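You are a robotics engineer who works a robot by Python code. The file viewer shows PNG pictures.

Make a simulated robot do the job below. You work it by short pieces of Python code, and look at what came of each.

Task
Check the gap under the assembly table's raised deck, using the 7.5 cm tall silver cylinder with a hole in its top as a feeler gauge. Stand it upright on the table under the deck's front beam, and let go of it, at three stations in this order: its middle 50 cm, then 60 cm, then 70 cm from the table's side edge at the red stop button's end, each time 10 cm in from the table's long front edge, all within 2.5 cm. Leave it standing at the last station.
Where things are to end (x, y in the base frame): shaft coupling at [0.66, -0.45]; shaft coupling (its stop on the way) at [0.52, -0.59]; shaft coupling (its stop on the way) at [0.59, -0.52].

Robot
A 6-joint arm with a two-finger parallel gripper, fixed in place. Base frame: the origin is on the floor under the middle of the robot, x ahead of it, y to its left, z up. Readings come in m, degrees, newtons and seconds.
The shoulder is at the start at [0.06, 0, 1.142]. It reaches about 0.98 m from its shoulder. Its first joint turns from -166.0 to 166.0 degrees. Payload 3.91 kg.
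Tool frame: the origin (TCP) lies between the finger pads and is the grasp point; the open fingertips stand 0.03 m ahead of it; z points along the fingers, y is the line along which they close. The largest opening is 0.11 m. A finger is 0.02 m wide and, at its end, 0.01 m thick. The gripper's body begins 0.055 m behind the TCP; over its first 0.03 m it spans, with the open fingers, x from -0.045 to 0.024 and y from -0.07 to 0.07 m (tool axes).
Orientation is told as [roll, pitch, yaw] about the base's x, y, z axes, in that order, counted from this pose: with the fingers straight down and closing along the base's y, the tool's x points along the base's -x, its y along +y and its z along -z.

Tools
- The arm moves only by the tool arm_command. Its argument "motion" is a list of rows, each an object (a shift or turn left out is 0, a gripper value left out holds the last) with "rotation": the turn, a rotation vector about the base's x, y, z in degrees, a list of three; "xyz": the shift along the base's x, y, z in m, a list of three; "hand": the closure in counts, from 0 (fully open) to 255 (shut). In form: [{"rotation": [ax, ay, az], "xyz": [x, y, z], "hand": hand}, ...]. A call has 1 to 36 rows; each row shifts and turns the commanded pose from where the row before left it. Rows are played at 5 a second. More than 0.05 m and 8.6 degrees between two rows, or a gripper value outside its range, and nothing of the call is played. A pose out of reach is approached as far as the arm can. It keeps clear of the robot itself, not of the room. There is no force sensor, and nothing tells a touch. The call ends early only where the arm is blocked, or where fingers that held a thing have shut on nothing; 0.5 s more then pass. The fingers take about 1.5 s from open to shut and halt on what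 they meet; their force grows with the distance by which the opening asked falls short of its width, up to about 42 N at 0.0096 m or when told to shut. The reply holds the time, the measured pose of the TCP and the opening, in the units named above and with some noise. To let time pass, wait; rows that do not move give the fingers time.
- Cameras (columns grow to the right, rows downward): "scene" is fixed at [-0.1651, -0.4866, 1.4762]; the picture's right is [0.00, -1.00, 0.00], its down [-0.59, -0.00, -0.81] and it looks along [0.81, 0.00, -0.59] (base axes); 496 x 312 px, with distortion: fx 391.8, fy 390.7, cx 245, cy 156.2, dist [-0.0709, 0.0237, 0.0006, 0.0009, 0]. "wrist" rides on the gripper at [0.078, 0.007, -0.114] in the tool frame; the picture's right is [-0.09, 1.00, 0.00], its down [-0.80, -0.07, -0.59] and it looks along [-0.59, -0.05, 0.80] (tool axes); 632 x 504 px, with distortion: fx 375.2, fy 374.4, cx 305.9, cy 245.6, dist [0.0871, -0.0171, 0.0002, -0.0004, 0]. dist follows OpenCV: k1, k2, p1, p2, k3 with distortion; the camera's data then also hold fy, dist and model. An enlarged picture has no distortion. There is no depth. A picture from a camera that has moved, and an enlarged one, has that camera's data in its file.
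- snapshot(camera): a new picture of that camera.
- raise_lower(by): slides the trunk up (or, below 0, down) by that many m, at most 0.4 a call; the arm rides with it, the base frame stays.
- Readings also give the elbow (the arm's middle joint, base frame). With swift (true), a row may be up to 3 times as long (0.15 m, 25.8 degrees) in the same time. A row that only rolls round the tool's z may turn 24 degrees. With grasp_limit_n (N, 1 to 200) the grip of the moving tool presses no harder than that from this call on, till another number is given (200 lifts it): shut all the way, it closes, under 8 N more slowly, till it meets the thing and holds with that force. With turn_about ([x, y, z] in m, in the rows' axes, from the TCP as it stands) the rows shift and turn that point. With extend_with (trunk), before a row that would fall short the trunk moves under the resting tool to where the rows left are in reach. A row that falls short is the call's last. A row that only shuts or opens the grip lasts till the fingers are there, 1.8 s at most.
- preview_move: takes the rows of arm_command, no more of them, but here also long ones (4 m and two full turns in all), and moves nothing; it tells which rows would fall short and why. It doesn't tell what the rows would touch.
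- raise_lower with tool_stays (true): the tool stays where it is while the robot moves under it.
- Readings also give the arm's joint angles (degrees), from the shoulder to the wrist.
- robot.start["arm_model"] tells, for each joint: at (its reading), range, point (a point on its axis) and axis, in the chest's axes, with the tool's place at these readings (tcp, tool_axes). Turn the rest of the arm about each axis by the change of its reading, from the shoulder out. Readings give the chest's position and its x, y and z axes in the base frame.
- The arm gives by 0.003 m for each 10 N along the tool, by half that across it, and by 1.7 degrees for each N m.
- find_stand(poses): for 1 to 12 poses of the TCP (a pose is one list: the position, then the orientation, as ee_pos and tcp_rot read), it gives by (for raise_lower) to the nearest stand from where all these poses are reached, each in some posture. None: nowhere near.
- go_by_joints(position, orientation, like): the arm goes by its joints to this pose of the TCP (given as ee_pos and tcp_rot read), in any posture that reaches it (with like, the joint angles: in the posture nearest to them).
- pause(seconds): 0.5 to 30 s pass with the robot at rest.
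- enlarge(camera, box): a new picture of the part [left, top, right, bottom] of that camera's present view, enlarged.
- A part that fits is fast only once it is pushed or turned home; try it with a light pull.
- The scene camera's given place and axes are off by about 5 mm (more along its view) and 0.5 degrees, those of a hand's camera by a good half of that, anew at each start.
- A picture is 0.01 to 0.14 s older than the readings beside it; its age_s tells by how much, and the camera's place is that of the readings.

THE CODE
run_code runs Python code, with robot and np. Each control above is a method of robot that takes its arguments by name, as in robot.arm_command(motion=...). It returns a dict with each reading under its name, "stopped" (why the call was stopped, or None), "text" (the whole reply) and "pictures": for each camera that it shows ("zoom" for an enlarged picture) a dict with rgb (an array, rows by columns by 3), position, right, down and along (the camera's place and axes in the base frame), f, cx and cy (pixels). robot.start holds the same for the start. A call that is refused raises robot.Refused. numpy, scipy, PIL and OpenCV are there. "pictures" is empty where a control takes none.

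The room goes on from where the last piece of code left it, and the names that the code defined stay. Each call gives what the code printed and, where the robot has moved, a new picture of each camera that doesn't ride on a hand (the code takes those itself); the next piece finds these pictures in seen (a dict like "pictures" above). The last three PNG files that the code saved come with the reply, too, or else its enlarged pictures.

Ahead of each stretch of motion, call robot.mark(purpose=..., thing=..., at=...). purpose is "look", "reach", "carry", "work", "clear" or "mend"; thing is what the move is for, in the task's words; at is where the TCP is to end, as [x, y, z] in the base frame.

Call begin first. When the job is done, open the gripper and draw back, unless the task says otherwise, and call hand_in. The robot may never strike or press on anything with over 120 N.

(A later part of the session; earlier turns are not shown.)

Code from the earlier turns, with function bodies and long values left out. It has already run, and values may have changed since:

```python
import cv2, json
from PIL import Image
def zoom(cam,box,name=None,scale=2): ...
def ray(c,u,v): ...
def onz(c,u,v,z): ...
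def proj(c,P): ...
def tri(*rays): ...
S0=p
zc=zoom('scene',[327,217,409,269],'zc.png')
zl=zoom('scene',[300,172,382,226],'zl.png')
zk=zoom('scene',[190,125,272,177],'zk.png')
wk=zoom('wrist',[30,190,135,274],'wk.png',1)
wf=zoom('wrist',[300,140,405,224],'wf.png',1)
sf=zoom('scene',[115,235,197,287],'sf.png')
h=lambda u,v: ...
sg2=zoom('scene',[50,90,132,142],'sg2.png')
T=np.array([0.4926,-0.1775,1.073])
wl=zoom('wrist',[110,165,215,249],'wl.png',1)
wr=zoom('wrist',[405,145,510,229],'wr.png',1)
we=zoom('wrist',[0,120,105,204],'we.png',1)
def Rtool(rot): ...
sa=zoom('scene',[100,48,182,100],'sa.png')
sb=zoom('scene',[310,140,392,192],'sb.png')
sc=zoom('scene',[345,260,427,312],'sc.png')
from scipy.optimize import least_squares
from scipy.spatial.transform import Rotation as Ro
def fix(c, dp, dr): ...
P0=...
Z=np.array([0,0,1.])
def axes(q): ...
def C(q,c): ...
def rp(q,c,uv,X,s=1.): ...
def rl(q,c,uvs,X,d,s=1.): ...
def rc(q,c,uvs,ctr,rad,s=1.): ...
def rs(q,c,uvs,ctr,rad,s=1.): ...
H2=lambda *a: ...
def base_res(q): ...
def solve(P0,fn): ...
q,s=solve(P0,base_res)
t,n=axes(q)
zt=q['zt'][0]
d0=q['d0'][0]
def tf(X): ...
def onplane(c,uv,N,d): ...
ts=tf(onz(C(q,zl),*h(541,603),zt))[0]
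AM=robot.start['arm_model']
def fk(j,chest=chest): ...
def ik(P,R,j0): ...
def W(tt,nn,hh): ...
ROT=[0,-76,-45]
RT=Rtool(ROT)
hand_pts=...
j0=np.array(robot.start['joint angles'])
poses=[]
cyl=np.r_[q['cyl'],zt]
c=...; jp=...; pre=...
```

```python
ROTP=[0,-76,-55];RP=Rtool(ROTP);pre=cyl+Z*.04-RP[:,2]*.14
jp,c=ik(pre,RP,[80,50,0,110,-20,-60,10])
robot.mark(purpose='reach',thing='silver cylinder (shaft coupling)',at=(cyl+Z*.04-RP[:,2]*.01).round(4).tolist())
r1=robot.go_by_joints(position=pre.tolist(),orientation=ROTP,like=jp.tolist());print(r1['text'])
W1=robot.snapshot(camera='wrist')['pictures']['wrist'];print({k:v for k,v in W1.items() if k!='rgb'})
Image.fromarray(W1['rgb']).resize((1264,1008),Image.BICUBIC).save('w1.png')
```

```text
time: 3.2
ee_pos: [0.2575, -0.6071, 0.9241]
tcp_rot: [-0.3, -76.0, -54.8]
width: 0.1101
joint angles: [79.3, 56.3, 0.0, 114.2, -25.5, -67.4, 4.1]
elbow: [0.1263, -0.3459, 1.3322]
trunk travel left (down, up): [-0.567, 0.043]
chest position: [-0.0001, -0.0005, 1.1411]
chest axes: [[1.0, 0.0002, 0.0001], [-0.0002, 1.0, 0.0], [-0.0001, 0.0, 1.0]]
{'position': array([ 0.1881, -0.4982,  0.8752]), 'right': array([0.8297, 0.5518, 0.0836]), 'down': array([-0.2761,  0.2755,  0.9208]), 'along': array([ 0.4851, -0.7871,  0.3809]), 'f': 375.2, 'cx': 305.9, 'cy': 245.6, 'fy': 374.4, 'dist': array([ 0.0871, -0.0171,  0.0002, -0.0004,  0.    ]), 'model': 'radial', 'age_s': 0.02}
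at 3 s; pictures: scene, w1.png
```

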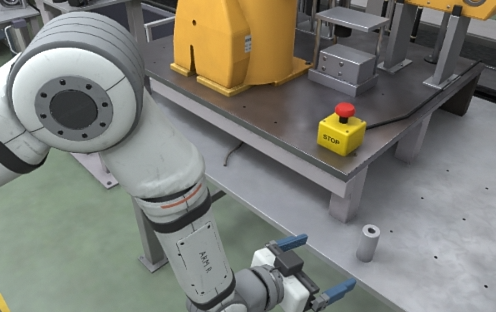

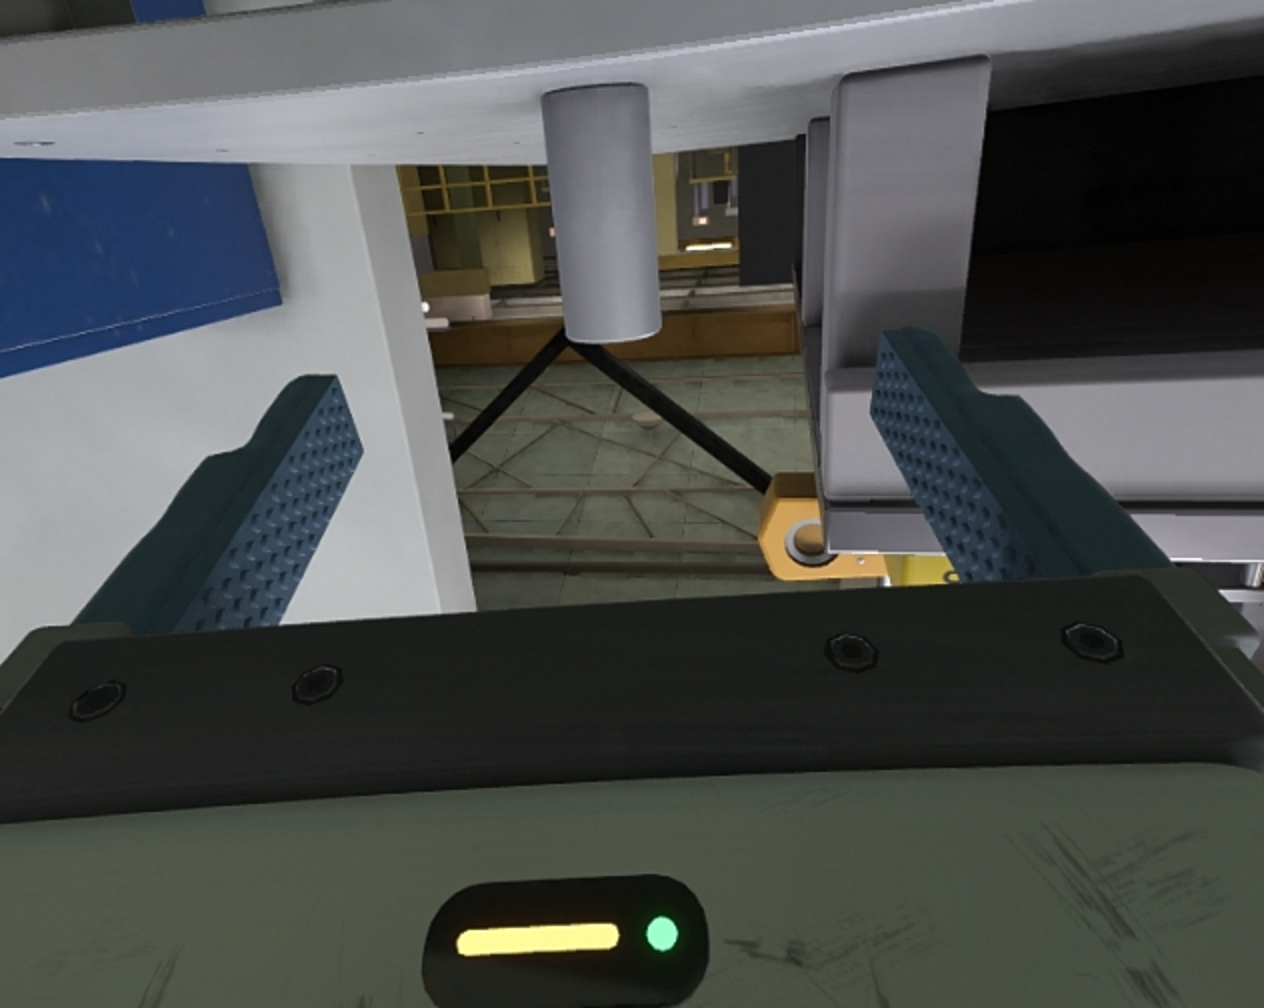

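```python
wc=zoom('wrist',[205,20,405,180],'wc.png')
wb=zoom('wrist',[380,165,530,285],'wb.png')
wg=zoom('wrist',[390,0,520,104],'wg.png')
sh=zoom('scene',[250,222,380,304])
print(wc['position'],wc['along'],wb['position'],wb['along'],wg['position'],wg['along'])
print(proj(C(q,wc),[cyl,cyl+Z*.075])*2+.5)
```

```text
[ 0.1881 -0.4982  0.8752] [ 0.4851 -0.7871  0.3809] [ 0.1881 -0.4982  0.8752] [ 0.4851 -0.7871  0.3809] [ 0.1881 -0.4982  0.8752] [ 0.4851 -0.7871  0.3809]
[[605.5133 162.3263]
 [666.7575 929.536 ]]
at 3 s; pictures: wc.png, wb.png, wg.png
```

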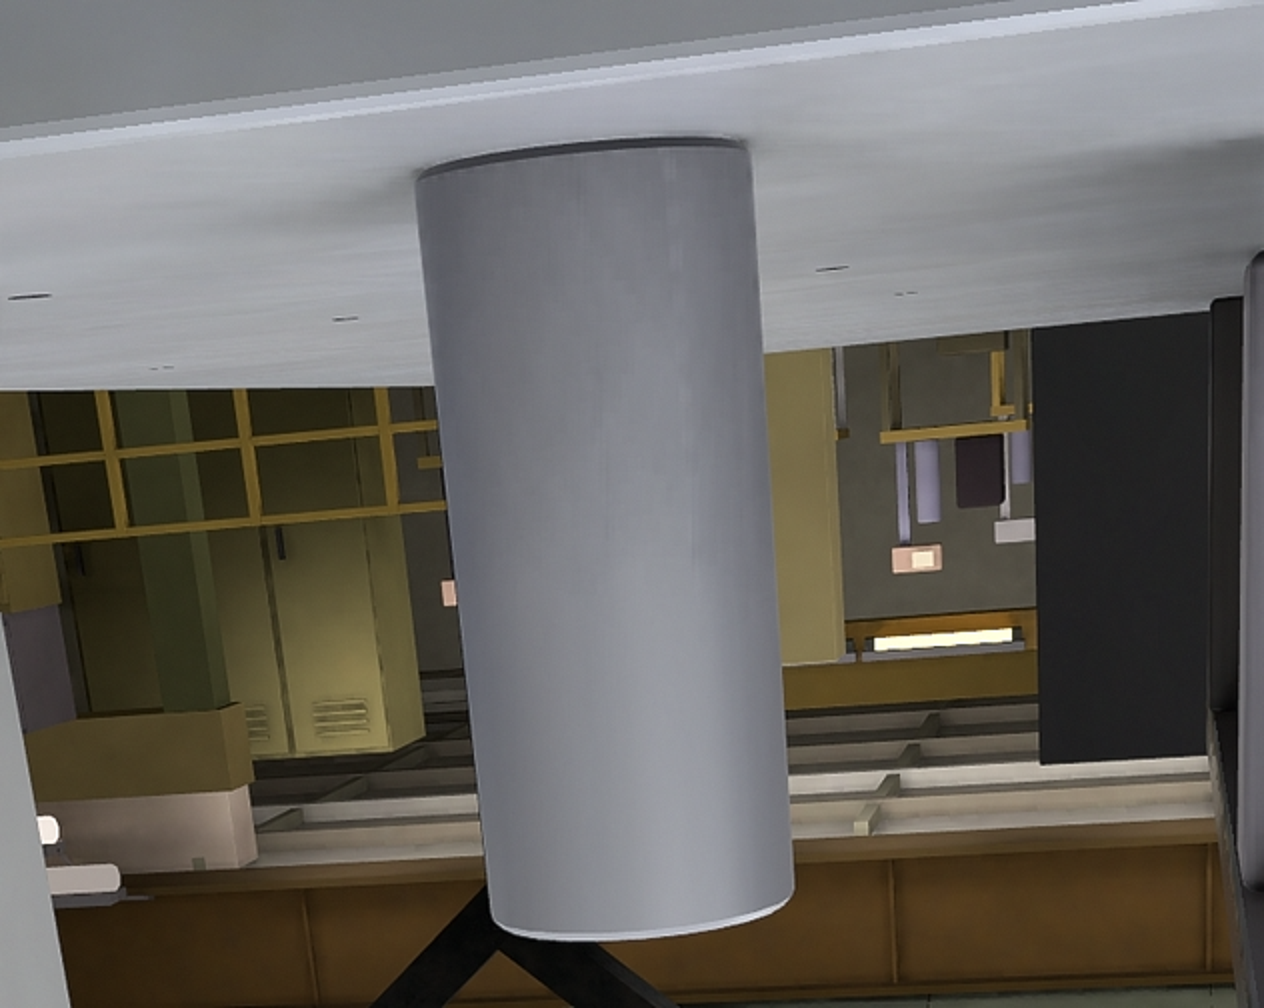

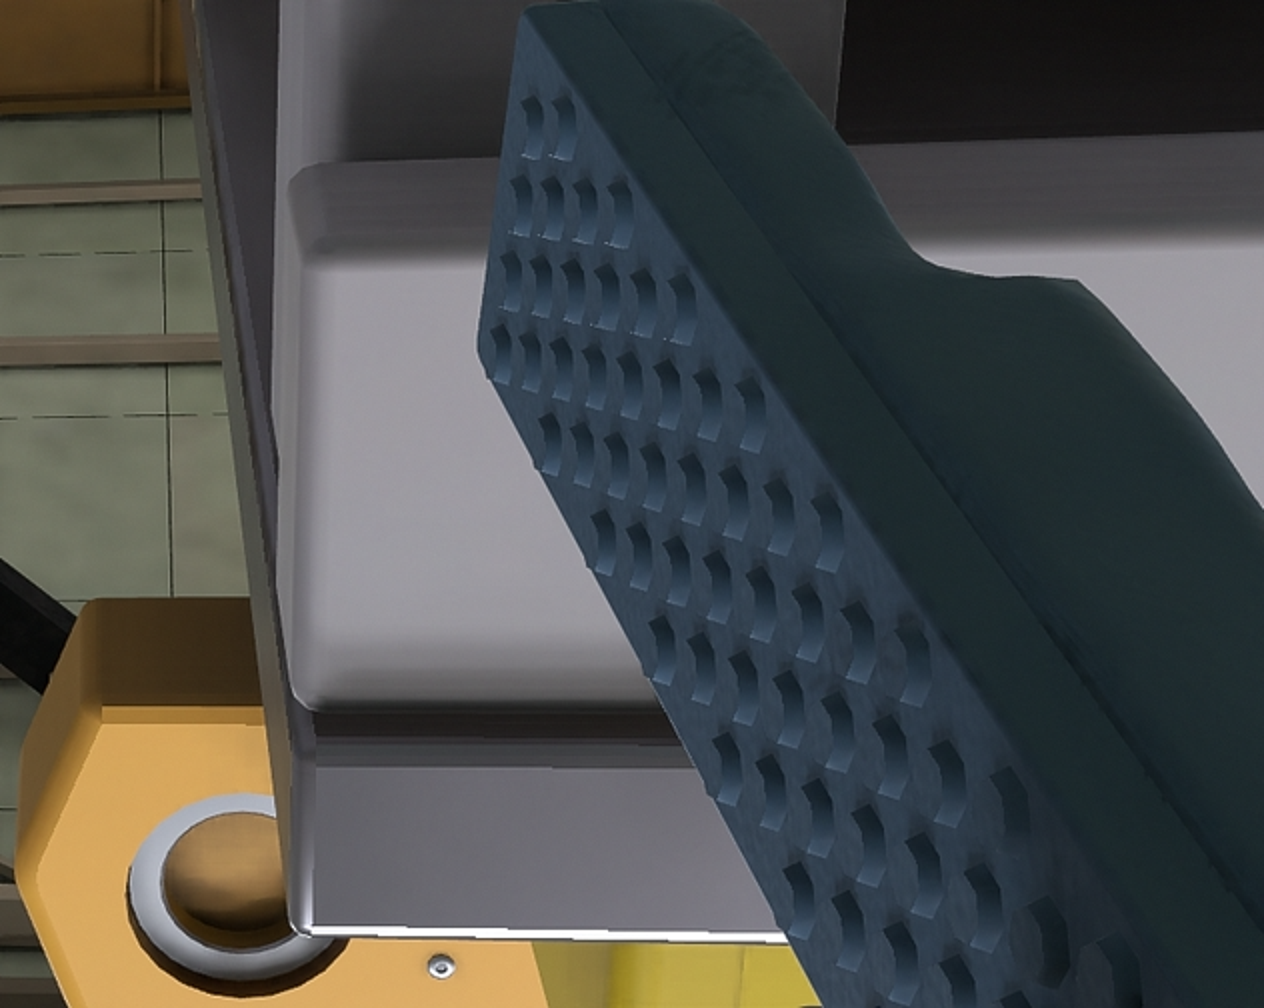

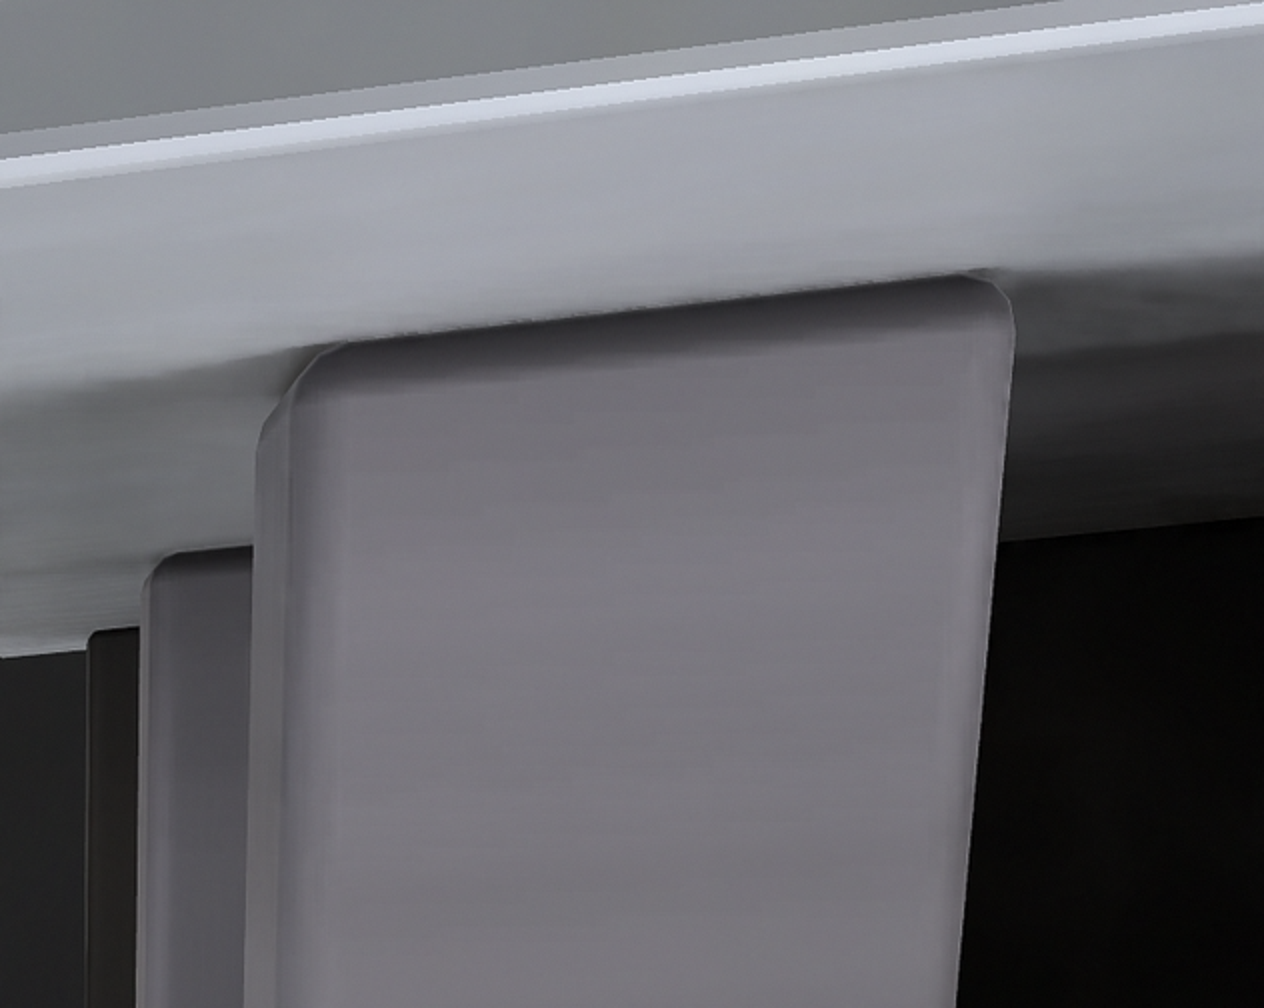

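```python
P1={k:list(v) for k,v in q.items()};P1.update(beam=[.071,.096],deck=[.066,.159],deckb=[.14],dt=[-.194])
def res1(q):
    R=base_res(q);t,n=axes(q);zt=q['zt'][0];d0=q['d0'][0]
    E=n*(d0+.0005)+Z*(zt-.0005)
    R+=rl(q,wc,H2((0,148),(600,77),(1200,5)),E,t,3)+rl(q,wg,H2((0,168),(1260,12)),E,t,4)
    ct=np.r_[q['cyl'],zt+q['H'][0]];cb=np.r_[q['cyl'],zt];rad=q['rad'][0]
    R+=rs(q,wc,H2((418,200),(490,900),(751,170),(794,870)),ct,rad,1.5)
    o=C(q,wc)['position'];u=(o-ct)*[1,1,0];u/=np.linalg.norm(u)
    R+=[(proj(C(q,wc),ct+u*(rad-.001))[0,1]-h(0,939)[1])/1.5,(proj(C(q,wc),cb+u*(rad-.001))[0,1]-h(0,142)[1])/1.5]
    B=n*(d0+q['beam'][0])+Z*(zt+q['beam'][1])
    R+=rl(q,zl,H2((0,8),(500,289)),B,t,2)+rl(q,zk,H2((300,0),(991,396)),B,t,2)+rl(q,sa,H2((660,513),(846,622)),B,t,2)+rl(q,wb,H2((400,257),(1250,233)),B,t,4)
    D=n*(d0+q['deck'][0])+Z*(zt+q['deck'][1])
    R+=rl(q,sb,H2((0,184),(440,415)),D,t,1.5)+rl(q,sa,H2((180,60),(985,484)),D,t,1.5)+rl(q,wb,H2((330,930),(770,938)),D,t,3)
    R+=rp(q,sb,h(452,419),D+t*q['dt'][0],2)+rp(q,wb,h(298,930),D+t*q['dt'][0],4)
    R+=rl(q,wb,H2((330,745)),n*(d0+q['deck'][0])+Z*(zt+q['deckb'][0]),t,3)
    return R
q,s=solve(P1,res1);print(s.fun.round(1))
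t,n=axes(q);zt=q['zt'][0];d0=q['d0'][0];cyl=np.r_[q['cyl'],zt]
print('cyl',tf(cyl))
print('beam back',tf(onz(C(q,wb),*h(1250,132),zt+q['beam'][1]-.001)))
for uv in((247,900),(965,900)):print('leg',tf(onplane(C(q,wg),h(*uv),n,d0+.102)))
print('side edge',[tf(onz(C(q,W1),*h(*uv),zt)) for uv in((5,158),(200,163))])
for uv in ((424,483),(430,410),(455,360),(490,320),(540,285),(590,255),(620,195)): print('cab',tf(onz(C(q,zk),*h(*uv),zt+.0035)))
print([tf(np.r_[s_,zt]) for s_ in ([.52,-.59],[.59,-.52],[.66,-.45])])
im=Image.fromarray(sh['rgb']);im.resize((992,624),Image.BICUBIC).save('sh.png')
```

```text
sp [ 0.0005  0.0043 -0.0059] +- [0.0021 0.0021 0.0016]
sr [-0.4468 -0.1954 -0.0812] +- [0.1577 0.1478 0.1108]
wp [ 0.0017 -0.0013  0.0015] +- [0.0007 0.0007 0.0008]
wr [ 0.1113 -0.011  -0.0409] +- [0.1746 0.1479 0.1078]
psi [45.0485] +- [0.1518]
d0 [0.694] +- [0.0009]
zt [0.8495] +- [0.0006]
th [0.0184] +- [0.0003]
cable [ 0.6283 -0.4302  0.8532] +- [0.0011 0.0009 0.0008]
foot [ 0.9202 -0.0578] +- [0.0038 0.003 ]
boltL [0.994  0.003  0.0263] +- [0.0057 0.0034 0.0061]
boltR [ 0.9975 -0.1226  0.0216] +- [0.0055 0.0032 0.0059]
cyl [ 0.3359 -0.7238] +- [0.0007 0.0013]
rad [0.0168] +- [0.0001]
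H [0.0748] +- [0.0004]
beam [0.0658 0.1013] +- [0.0007 0.0006]
deck [0.0618 0.1635] +- [0.0007 0.0006]
deckb [0.1449] +- [0.0008]
dt [-0.2001] +- [0.0021]
cost 28.730755059653625 111 max 2.014335426723402 19
[ 0.1  0.9 -0.7 -0.9 -0.4 -0.2  0.6 -0.4  0.5  0.4 -0.  -0.1 -0.6  0.5
 -0.2  0.2 -0.3  0.1  0.1 -2.   0.6  0.4  1.1  0.1  0.6 -0.6 -0.7  0.1
  0.3  0.2  0.3 -0.7 -0.3 -0.9  0.5  1.2 -0.1 -0.1 -0.1  0.  -0.3  0.1
  0.   0.1  0.  -0.2  0.1 -0.3  0.2  0.  -0.   0.  -0.   0.4  0.4  0.5
 -0.1 -1.4  0.3  0.3 -0.   0.4  0.  -0.6  0.1 -0.5  0.1  0.1  0.3 -0.2
  0.3 -0.1  0.2  0.2  0.2  0.2  0.6 -0.3 -1.5 -1.5 -1.5  0.   0.4  0.6
 -0.2 -0.2 -0.5  0.2 -0.5  0.2  0.4 -0.  -0.4  0.6  0.1 -0.2  0.2 -0.4
  0.1 -0.1 -0.5 -0.2  0.2  0.3 -0.1  0.   0.1  0.5  0.4  0.  -0. ]
cyl [-0.2749  0.055   0.    ]
beam back [-0.1191  0.0952  0.1003]
leg [-0.2015  0.102   0.0361]
leg [-0.1519  0.102   0.04  ]
side edge [array([-0.5505,  0.1082,  0.    ]), array([-0.5532,  0.2322,  0.    ])]
cab [0.1396 0.0547 0.0035]
cab [0.1581 0.0735 0.0035]
cab [0.168  0.0901 0.0035]
cab [0.1737 0.1062 0.0035]
cab [0.1756 0.1237 0.0035]
cab [0.1761 0.1402 0.0035]
cab [0.1889 0.1624 0.0035]
[array([-0.0502,  0.0908,  0.    ]), array([0.0488, 0.0909, 0.    ]), array([0.1478, 0.091 , 0.    ])]
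at 3 s; pictures: sh.png
```

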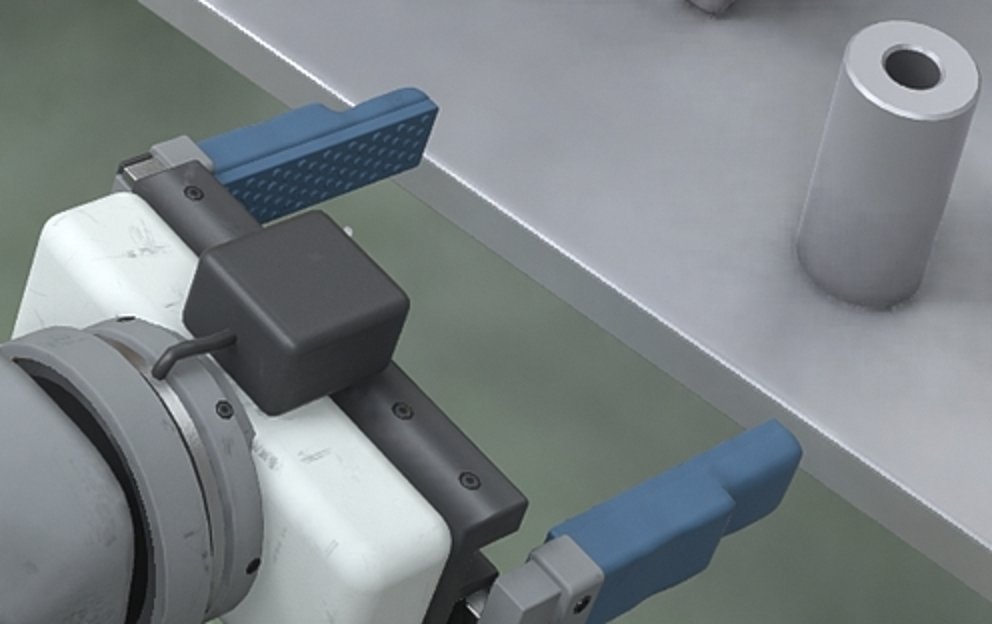

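```python
cmd={'P':pre.copy(),'R':RP.copy(),'hand':0}
def rows_to(path,R1=None,N=8,hand=None,rot_end=1.):
    pts=np.array([cmd['P']]+list(path));L=np.r_[0,np.cumsum(np.linalg.norm(np.diff(pts,axis=0),axis=1))]
    R1=cmd['R'] if R1 is None else R1
    rv=Ro.from_matrix(R1@cmd['R'].T).as_rotvec(degrees=True)
    u=np.linspace(0,1,N+1);s=u*u*(3-2*u);sr=np.clip(s/rot_end,0,1)
    X=np.stack([np.interp(s*L[-1],L,pts[:,i]) for i in range(3)],1);rows=[]
    for i in range(N):
        row={'xyz':(X[i+1]-X[i]).tolist(),'rotation':(rv*(sr[i+1]-sr[i])).tolist()}
        if hand is not None: row['hand']=int(round(cmd['hand']+(hand-cmd['hand'])*u[i+1]))
        rows.append(row)
    return rows,dict(P=pts[-1].copy(),R=R1.copy(),hand=cmd['hand'] if hand is None else hand)
def wshot(name):
    w=robot.snapshot(camera='wrist')['pictures']['wrist'];Image.fromarray(w['rgb']).resize((1264,1008),Image.BICUBIC).save(name);return w
G=cyl+Z*.04-RP[:,2]*.010
rows,new=rows_to([G],N=8,hand=90)
print(robot.preview_move(motion=rows)['text'])
robot.mark(purpose='reach',thing='silver cylinder (shaft coupling)',at=G.round(4).tolist())
r2=robot.arm_command(motion=rows+[{'hand':255}]);cmd.update(new);cmd['hand']=255
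print(G);print(r2['text'])
W2=wshot('w2.png');s2=zoom('scene',[300,200,420,290],'s2.png')
```

```text
every row is in reach
[ 0.3303 -0.7158  0.8919]
time: 6.1
ee_pos: [0.3302, -0.7153, 0.8912]
tcp_rot: [-0.2, -76.3, -54.7]
width: 0.0003
joint angles: [74.3, 67.5, 0.0, 87.5, -23.8, -53.0, 10.0]
elbow: [0.1658, -0.3714, 1.2584]
joints allow a turn about the tool's z of: [160.0, -180.0]
trunk travel left (down, up): [-0.567, 0.043]
chest position: [0.0001, -0.0006, 1.1411]
chest axes: [[1.0, 0.0002, 0.0], [-0.0002, 1.0, 0.0001], [0.0, -0.0001, 1.0]]
at 6 s; pictures: scene, w2.png, s2.png
```

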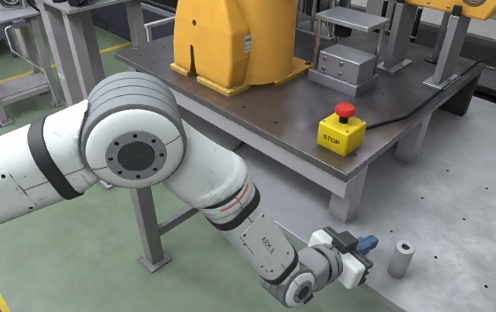

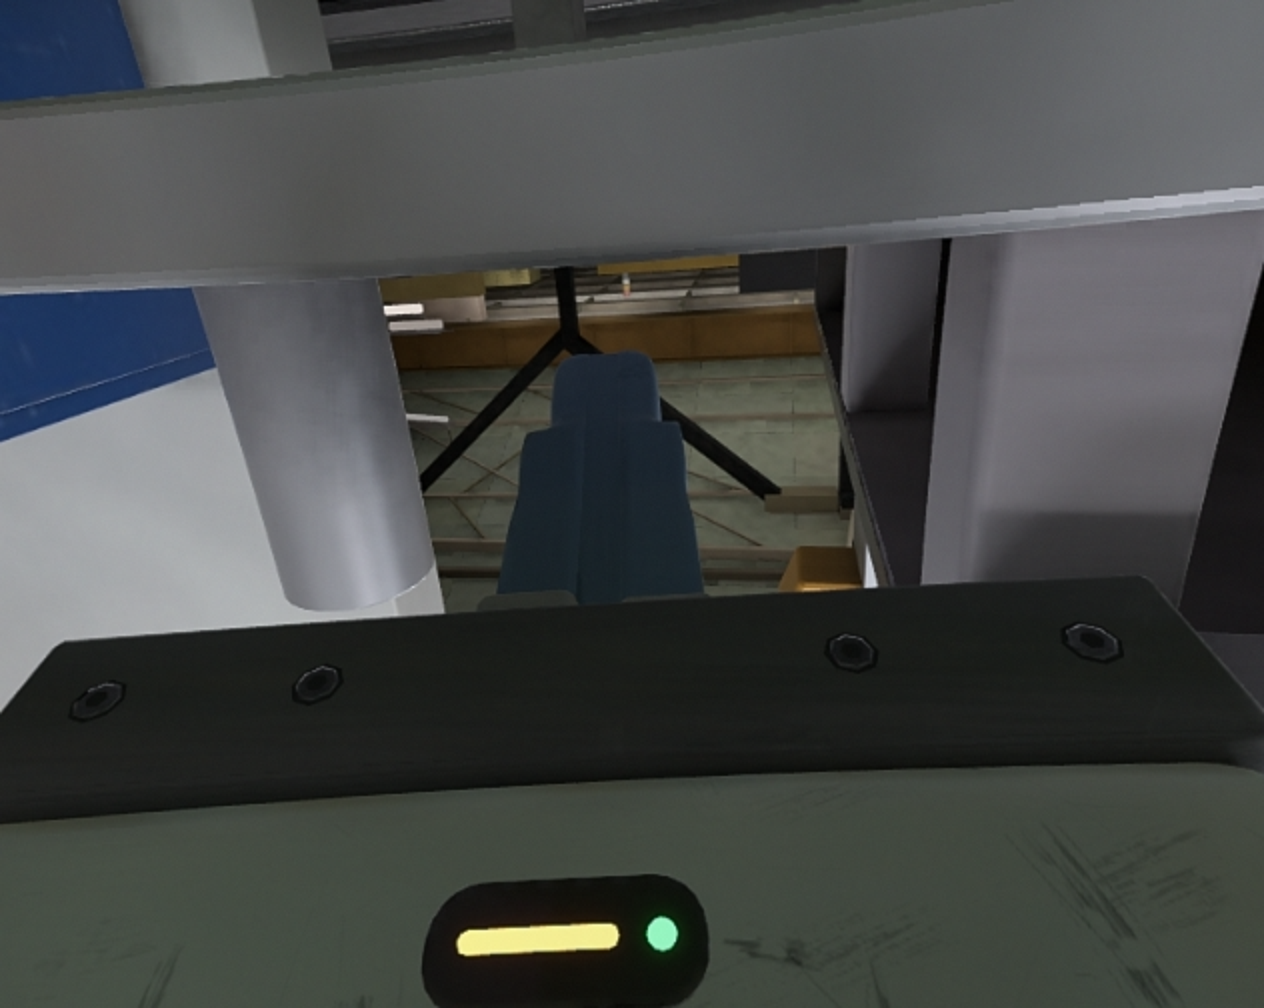

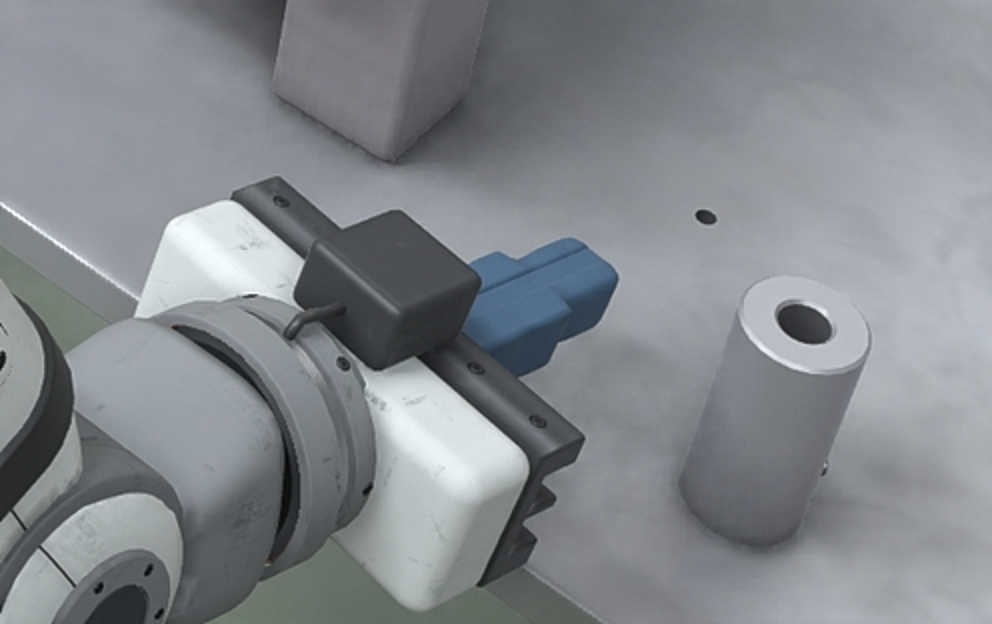

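```python
import time
z2=zoom('scene',[360,233,442,285],'z2.png')
wc2=zoom('wrist',[50,130,280,314],'wc2.png')
z2b=zoom('scene',[360,233,442,285],'z2b.png')
print(np.abs(cv2.GaussianBlur(z2['rgb'],(5,5),0).astype(int)-cv2.GaussianBlur(z2b['rgb'],(5,5),0)).max())
print(onz(C(q,s2),*h(806,321),zt+.075))
```

```text
3
[ 0.2963 -0.7767  0.9245]
at 6 s; pictures: z2.png, wc2.png, z2b.png
```

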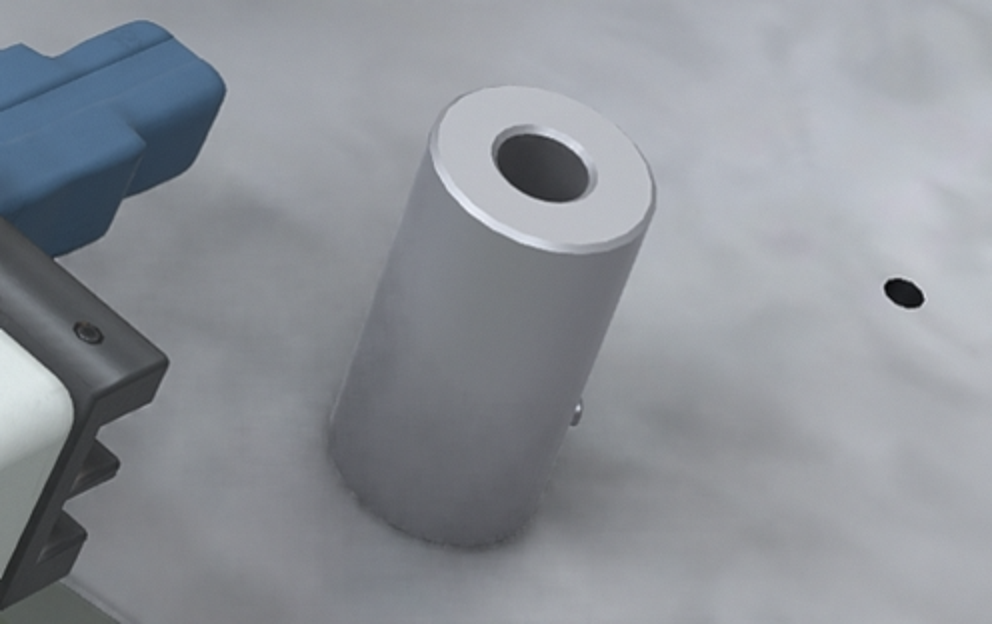

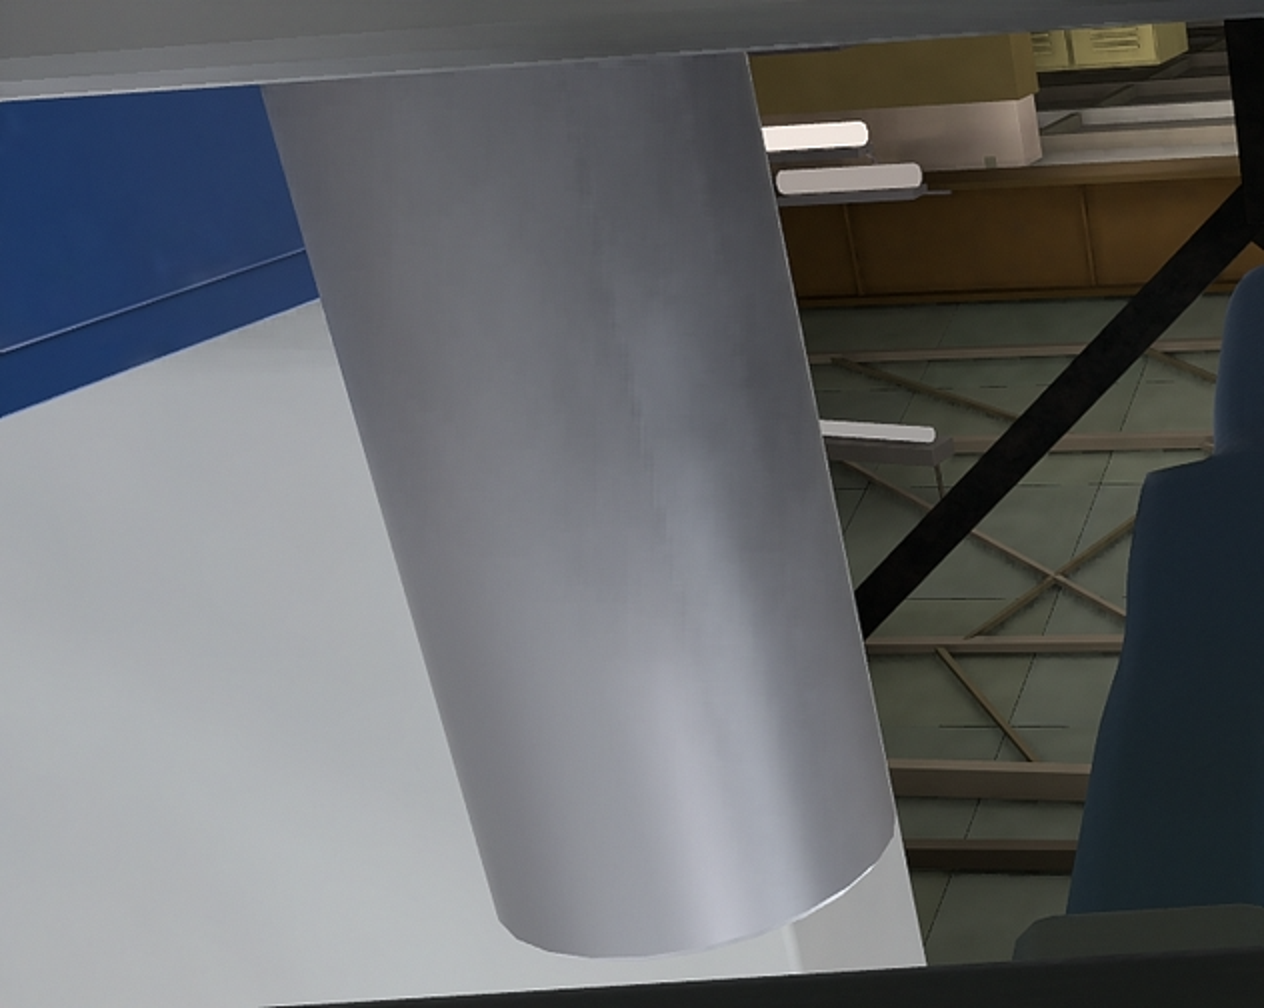

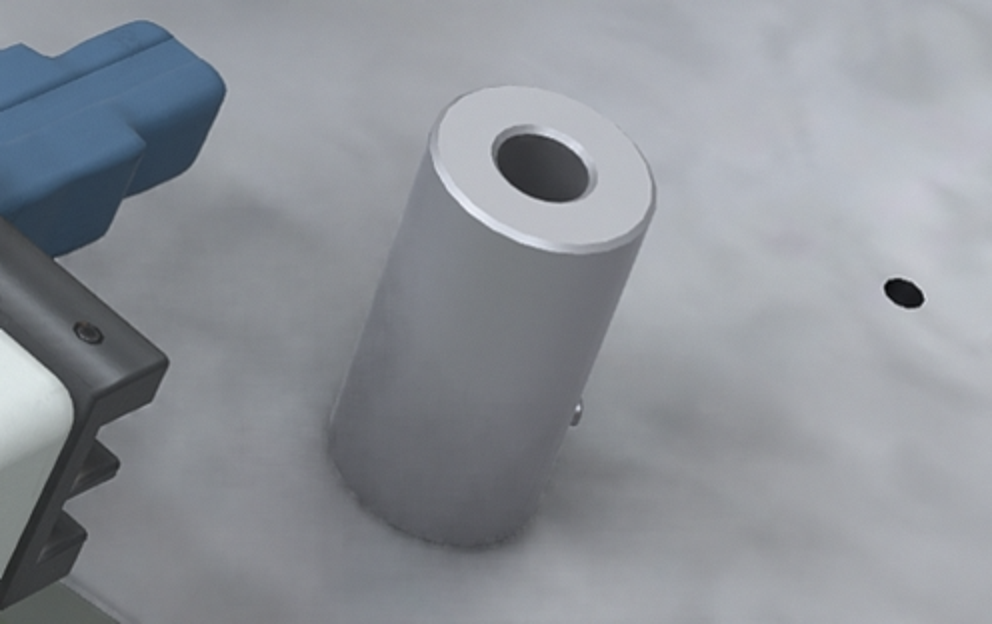

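```python
rad=q['rad'][0]
def f(x):
    ct=np.r_[x,zt+.075]
    return rp(q,z2,h(544,164),ct,2)+rs(q,z2,H2((428,160),(331,425),(650,215),(545,485)),ct,rad,2)+rs(q,wc2,[h(265,100),h(495,900),h(752,70),h(891,800)],ct,rad,3)
s_=least_squares(f,[.296,-.777]);print(s_.x,s_.fun.round(1))
cyl=np.r_[s_.x,zt];print(tf(cyl))
G=cyl+Z*.04-RP[:,2]*.010
def bez(*P,N=40):
    from math import comb
    k=len(P)-1;u=np.linspace(0,1,N+1)[1:,None]
    return sum(comb(k,i)*u**i*(1-u)**(k-i)*np.array(P[i]) for i in range(k+1))
A=G-RP[:,2]*.072
rows,new=rows_to(bez(cmd['P'],cmd['P']-RP[:,2]*.06,A),N=9)
for i,row in enumerate(rows): row['hand']=[230,190,140,90,40,0,0,0,0][i]
new['hand']=0
assert np.linalg.norm(s_.x-[.2963,-.7767])<.004
print(robot.preview_move(motion=rows)['text'])
robot.mark(purpose='mend',thing='silver cylinder (shaft coupling)',at=A.round(4).tolist())
r3=robot.arm_command(motion=rows);cmd.update(new);print(A);print(r3['text'])
W3=wshot('w3.png');s3=zoom('scene',[330,215,450,305],'s3.png');print(proj(C(q,s3),cyl+Z*.075)*2+.5)
```

```text
[ 0.2971 -0.7771] [ 0.5 -1.2 -1.3 -0.3 -0.5 -0.1  0.3 -0.1  1.   0.4]
[-0.34    0.0652  0.    ]
every row is in reach
[ 0.2515 -0.7119  0.9093]
time: 8.2
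ee_pos: [0.2526, -0.7116, 0.909]
tcp_rot: [-0.2, -76.0, -54.8]
width: 0.1101
joint angles: [82.0, 63.9, 0.0, 93.2, -32.1, -56.1, 12.3]
elbow: [0.1149, -0.3729, 1.2863]
joints allow a turn about the tool's z of: [160.0, -180.0]
trunk travel left (down, up): [-0.567, 0.043]
chest position: [0.0001, -0.0007, 1.1411]
chest axes: [[1.0, 0.0002, -0.0001], [-0.0002, 1.0, 0.0002], [0.0001, -0.0002, 1.0]]
[[597.1658 214.3267]]
at 8 s; pictures: scene, w3.png, s3.png
```

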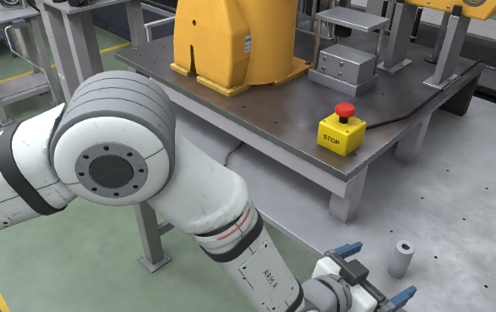

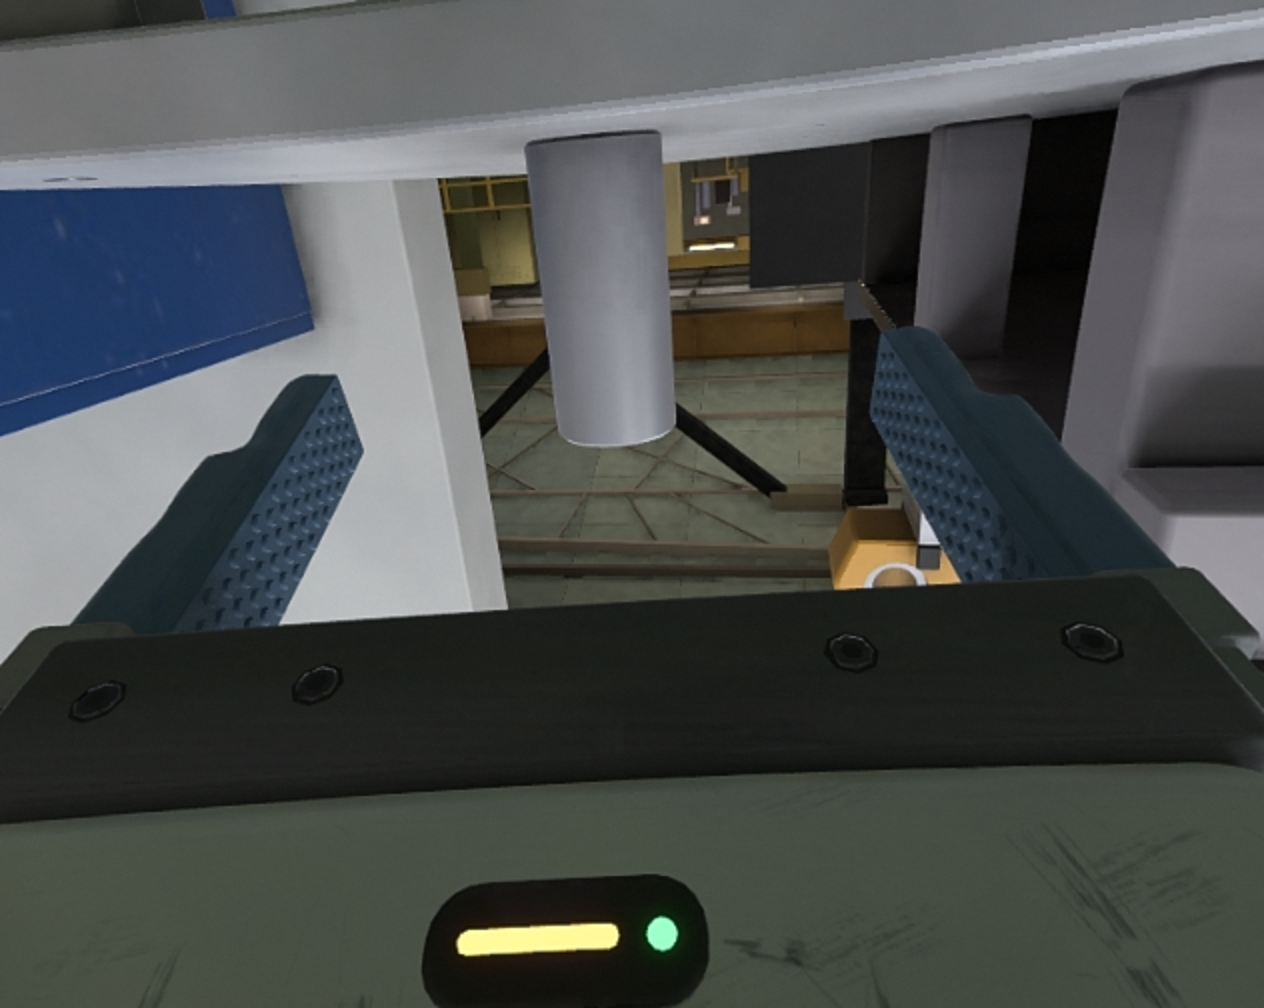

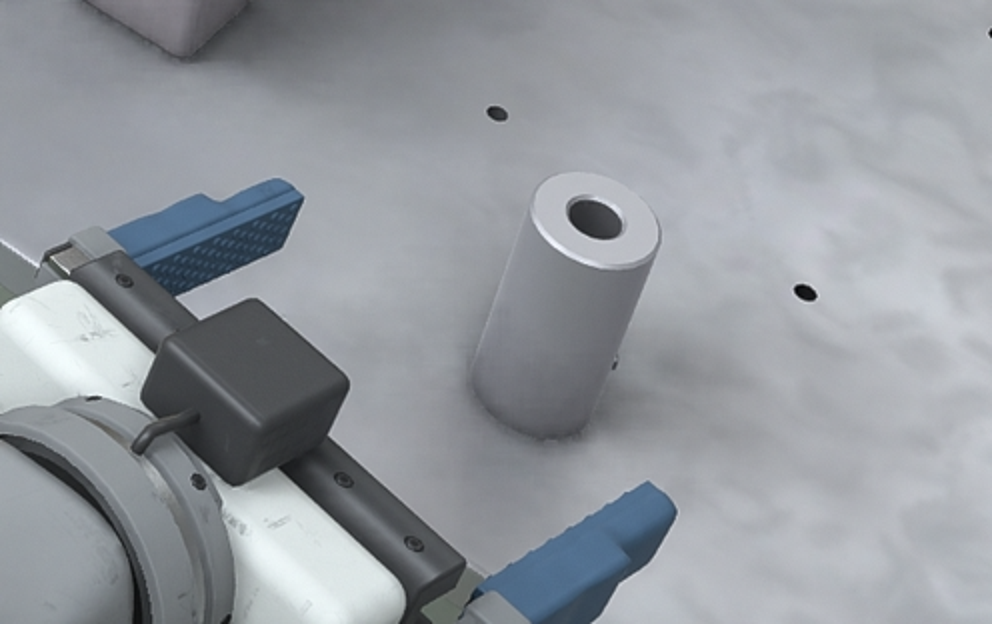

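```python
rows,new=rows_to([G],N=6)
robot.mark(purpose='reach',thing='silver cylinder (shaft coupling)',at=G.round(4).tolist())
r4=robot.arm_command(motion=rows+[{'hand':255}]);cmd.update(new);cmd['hand']=255
print(G);print(r4['text'])
W4=wshot('w4.png');s4=zoom('scene',[330,215,450,305],'s4.png');print(proj(C(q,s4),cyl+Z*.075)*2+.5)
```

```text
[ 0.2915 -0.7691  0.8919]
time: 11.0
ee_pos: [0.2918, -0.7695, 0.8913]
tcp_rot: [0.0, -76.1, -55.2]
width: 0.0333
joint angles: [79.0, 71.0, 0.0, 77.2, -32.3, -47.9, 16.9]
elbow: [0.1356, -0.384, 1.2379]
joints allow a turn about the tool's z of: [150.0, -190.0]
trunk travel left (down, up): [-0.567, 0.043]
chest position: [0.0, -0.0005, 1.1411]
chest axes: [[1.0, 0.0001, 0.0], [-0.0001, 1.0, 0.0], [0.0, 0.0, 1.0]]
[[597.1658 214.3267]]
at 11 s; pictures: scene, w4.png, s4.png
```

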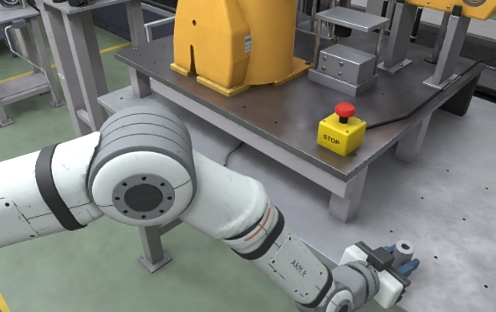

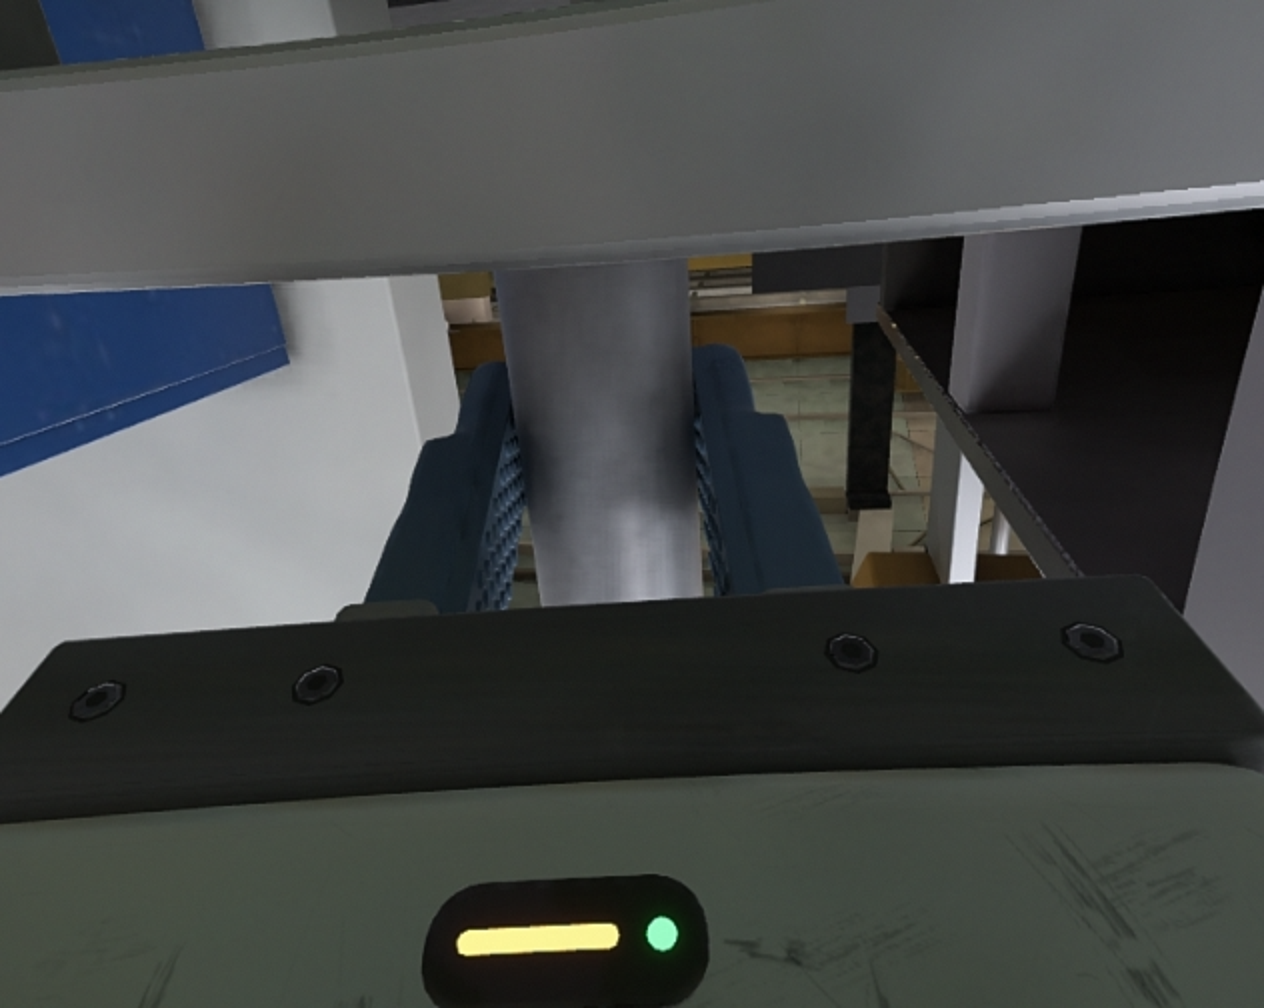

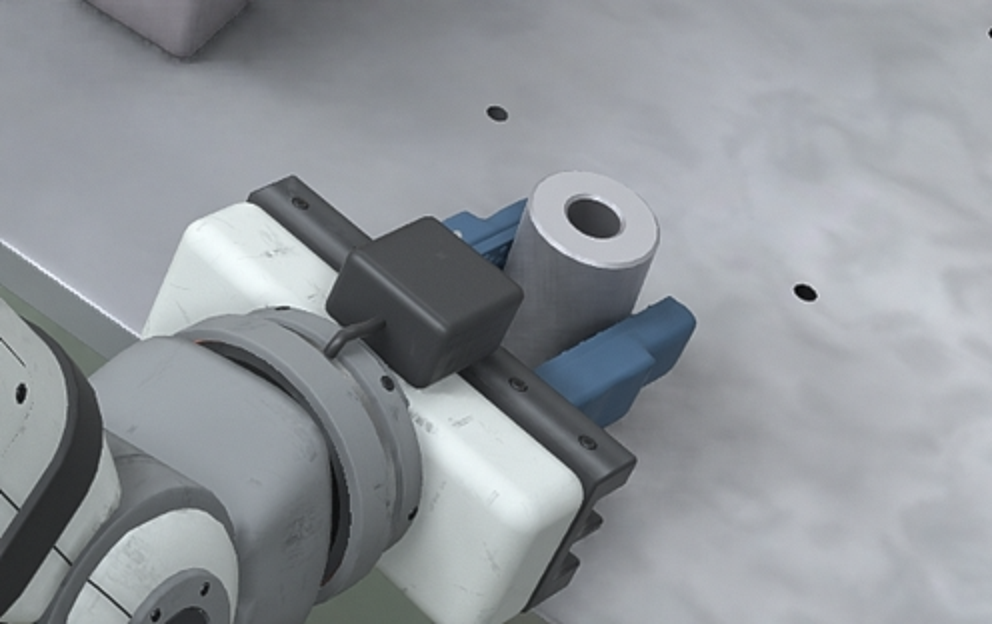

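```python
Rm=Rtool(r4['tcp_rot']);Pm=np.array(r4['ee_pos'])
for uv in((432,217),(523,291),(350,254),(443,333)):
    X=onplane(C(q,s4),h(*uv),Rm[:,0],Pm@Rm[:,0]-.045);print('box',Rm.T@(X-Pm))
def TC(tt,nn,lift=0.,R=RT): return W(tt,nn,.04+lift)-R[:,2]*.010
P_=cmd['P'];M=TC(-.052,.036,.011)
path=bez(P_,P_+Z*.022,TC(-.32,.03,.016),TC(-.2,.028,.014),M,N=80)
rows,new=rows_to(path,R1=RT,N=14,rot_end=.7)
print(np.array([tf(x) for x in P_+np.cumsum([r_['xyz'] for r_ in rows],0)]))
pv=robot.preview_move(motion=rows)['text'];print(pv)
assert 'every row' in pv
robot.mark(purpose='carry',thing='silver cylinder (shaft coupling)',at=TC(-.05,.096).round(4).tolist())
r5=robot.arm_command(motion=rows);cmd.update(new);print(M);print(r5['text'])
W5=wshot('w5.png');s5=zoom('scene',[225,150,365,240],'s5.png')
```

```text
box [-0.045   0.0134 -0.0626]
box [-0.045  -0.0152 -0.0627]
box [-0.045   0.0135 -0.0969]
box [-0.045  -0.0156 -0.0971]
[[-0.338   0.0551  0.0467]
 [-0.3313  0.0491  0.0544]
 [-0.3148  0.0408  0.0574]
 [-0.2918  0.0339  0.0581]
 [-0.2643  0.0288  0.0579]
 [-0.2338  0.0255  0.0573]
 [-0.2019  0.0236  0.0566]
 [-0.17    0.0229  0.0559]
 [-0.1394  0.0231  0.0552]
 [-0.1114  0.0237  0.0546]
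 [-0.0874  0.0246  0.0541]
 [-0.0686  0.0254  0.0538]
 [-0.0564  0.0261  0.0535]
 [-0.052   0.0263  0.0534]]
every row is in reach
[ 0.473  -0.5457  0.9029]
time: 14.2
ee_pos: [0.473, -0.5451, 0.9026]
tcp_rot: [0.6, -75.8, -45.7]
width: 0.0332
joint angles: [56.1, 60.7, 0.0, 106.3, -12.1, -63.1, 3.0]
elbow: [0.2652, -0.3033, 1.3056]
joints allow a turn about the tool's z of: [170.0, -170.0]
trunk travel left (down, up): [-0.567, 0.043]
chest position: [0.0003, -0.0006, 1.1411]
chest axes: [[1.0, 0.0001, -0.0002], [-0.0001, 1.0, 0.0001], [0.0002, -0.0001, 1.0]]
at 14 s; pictures: scene, w5.png, s5.png
```

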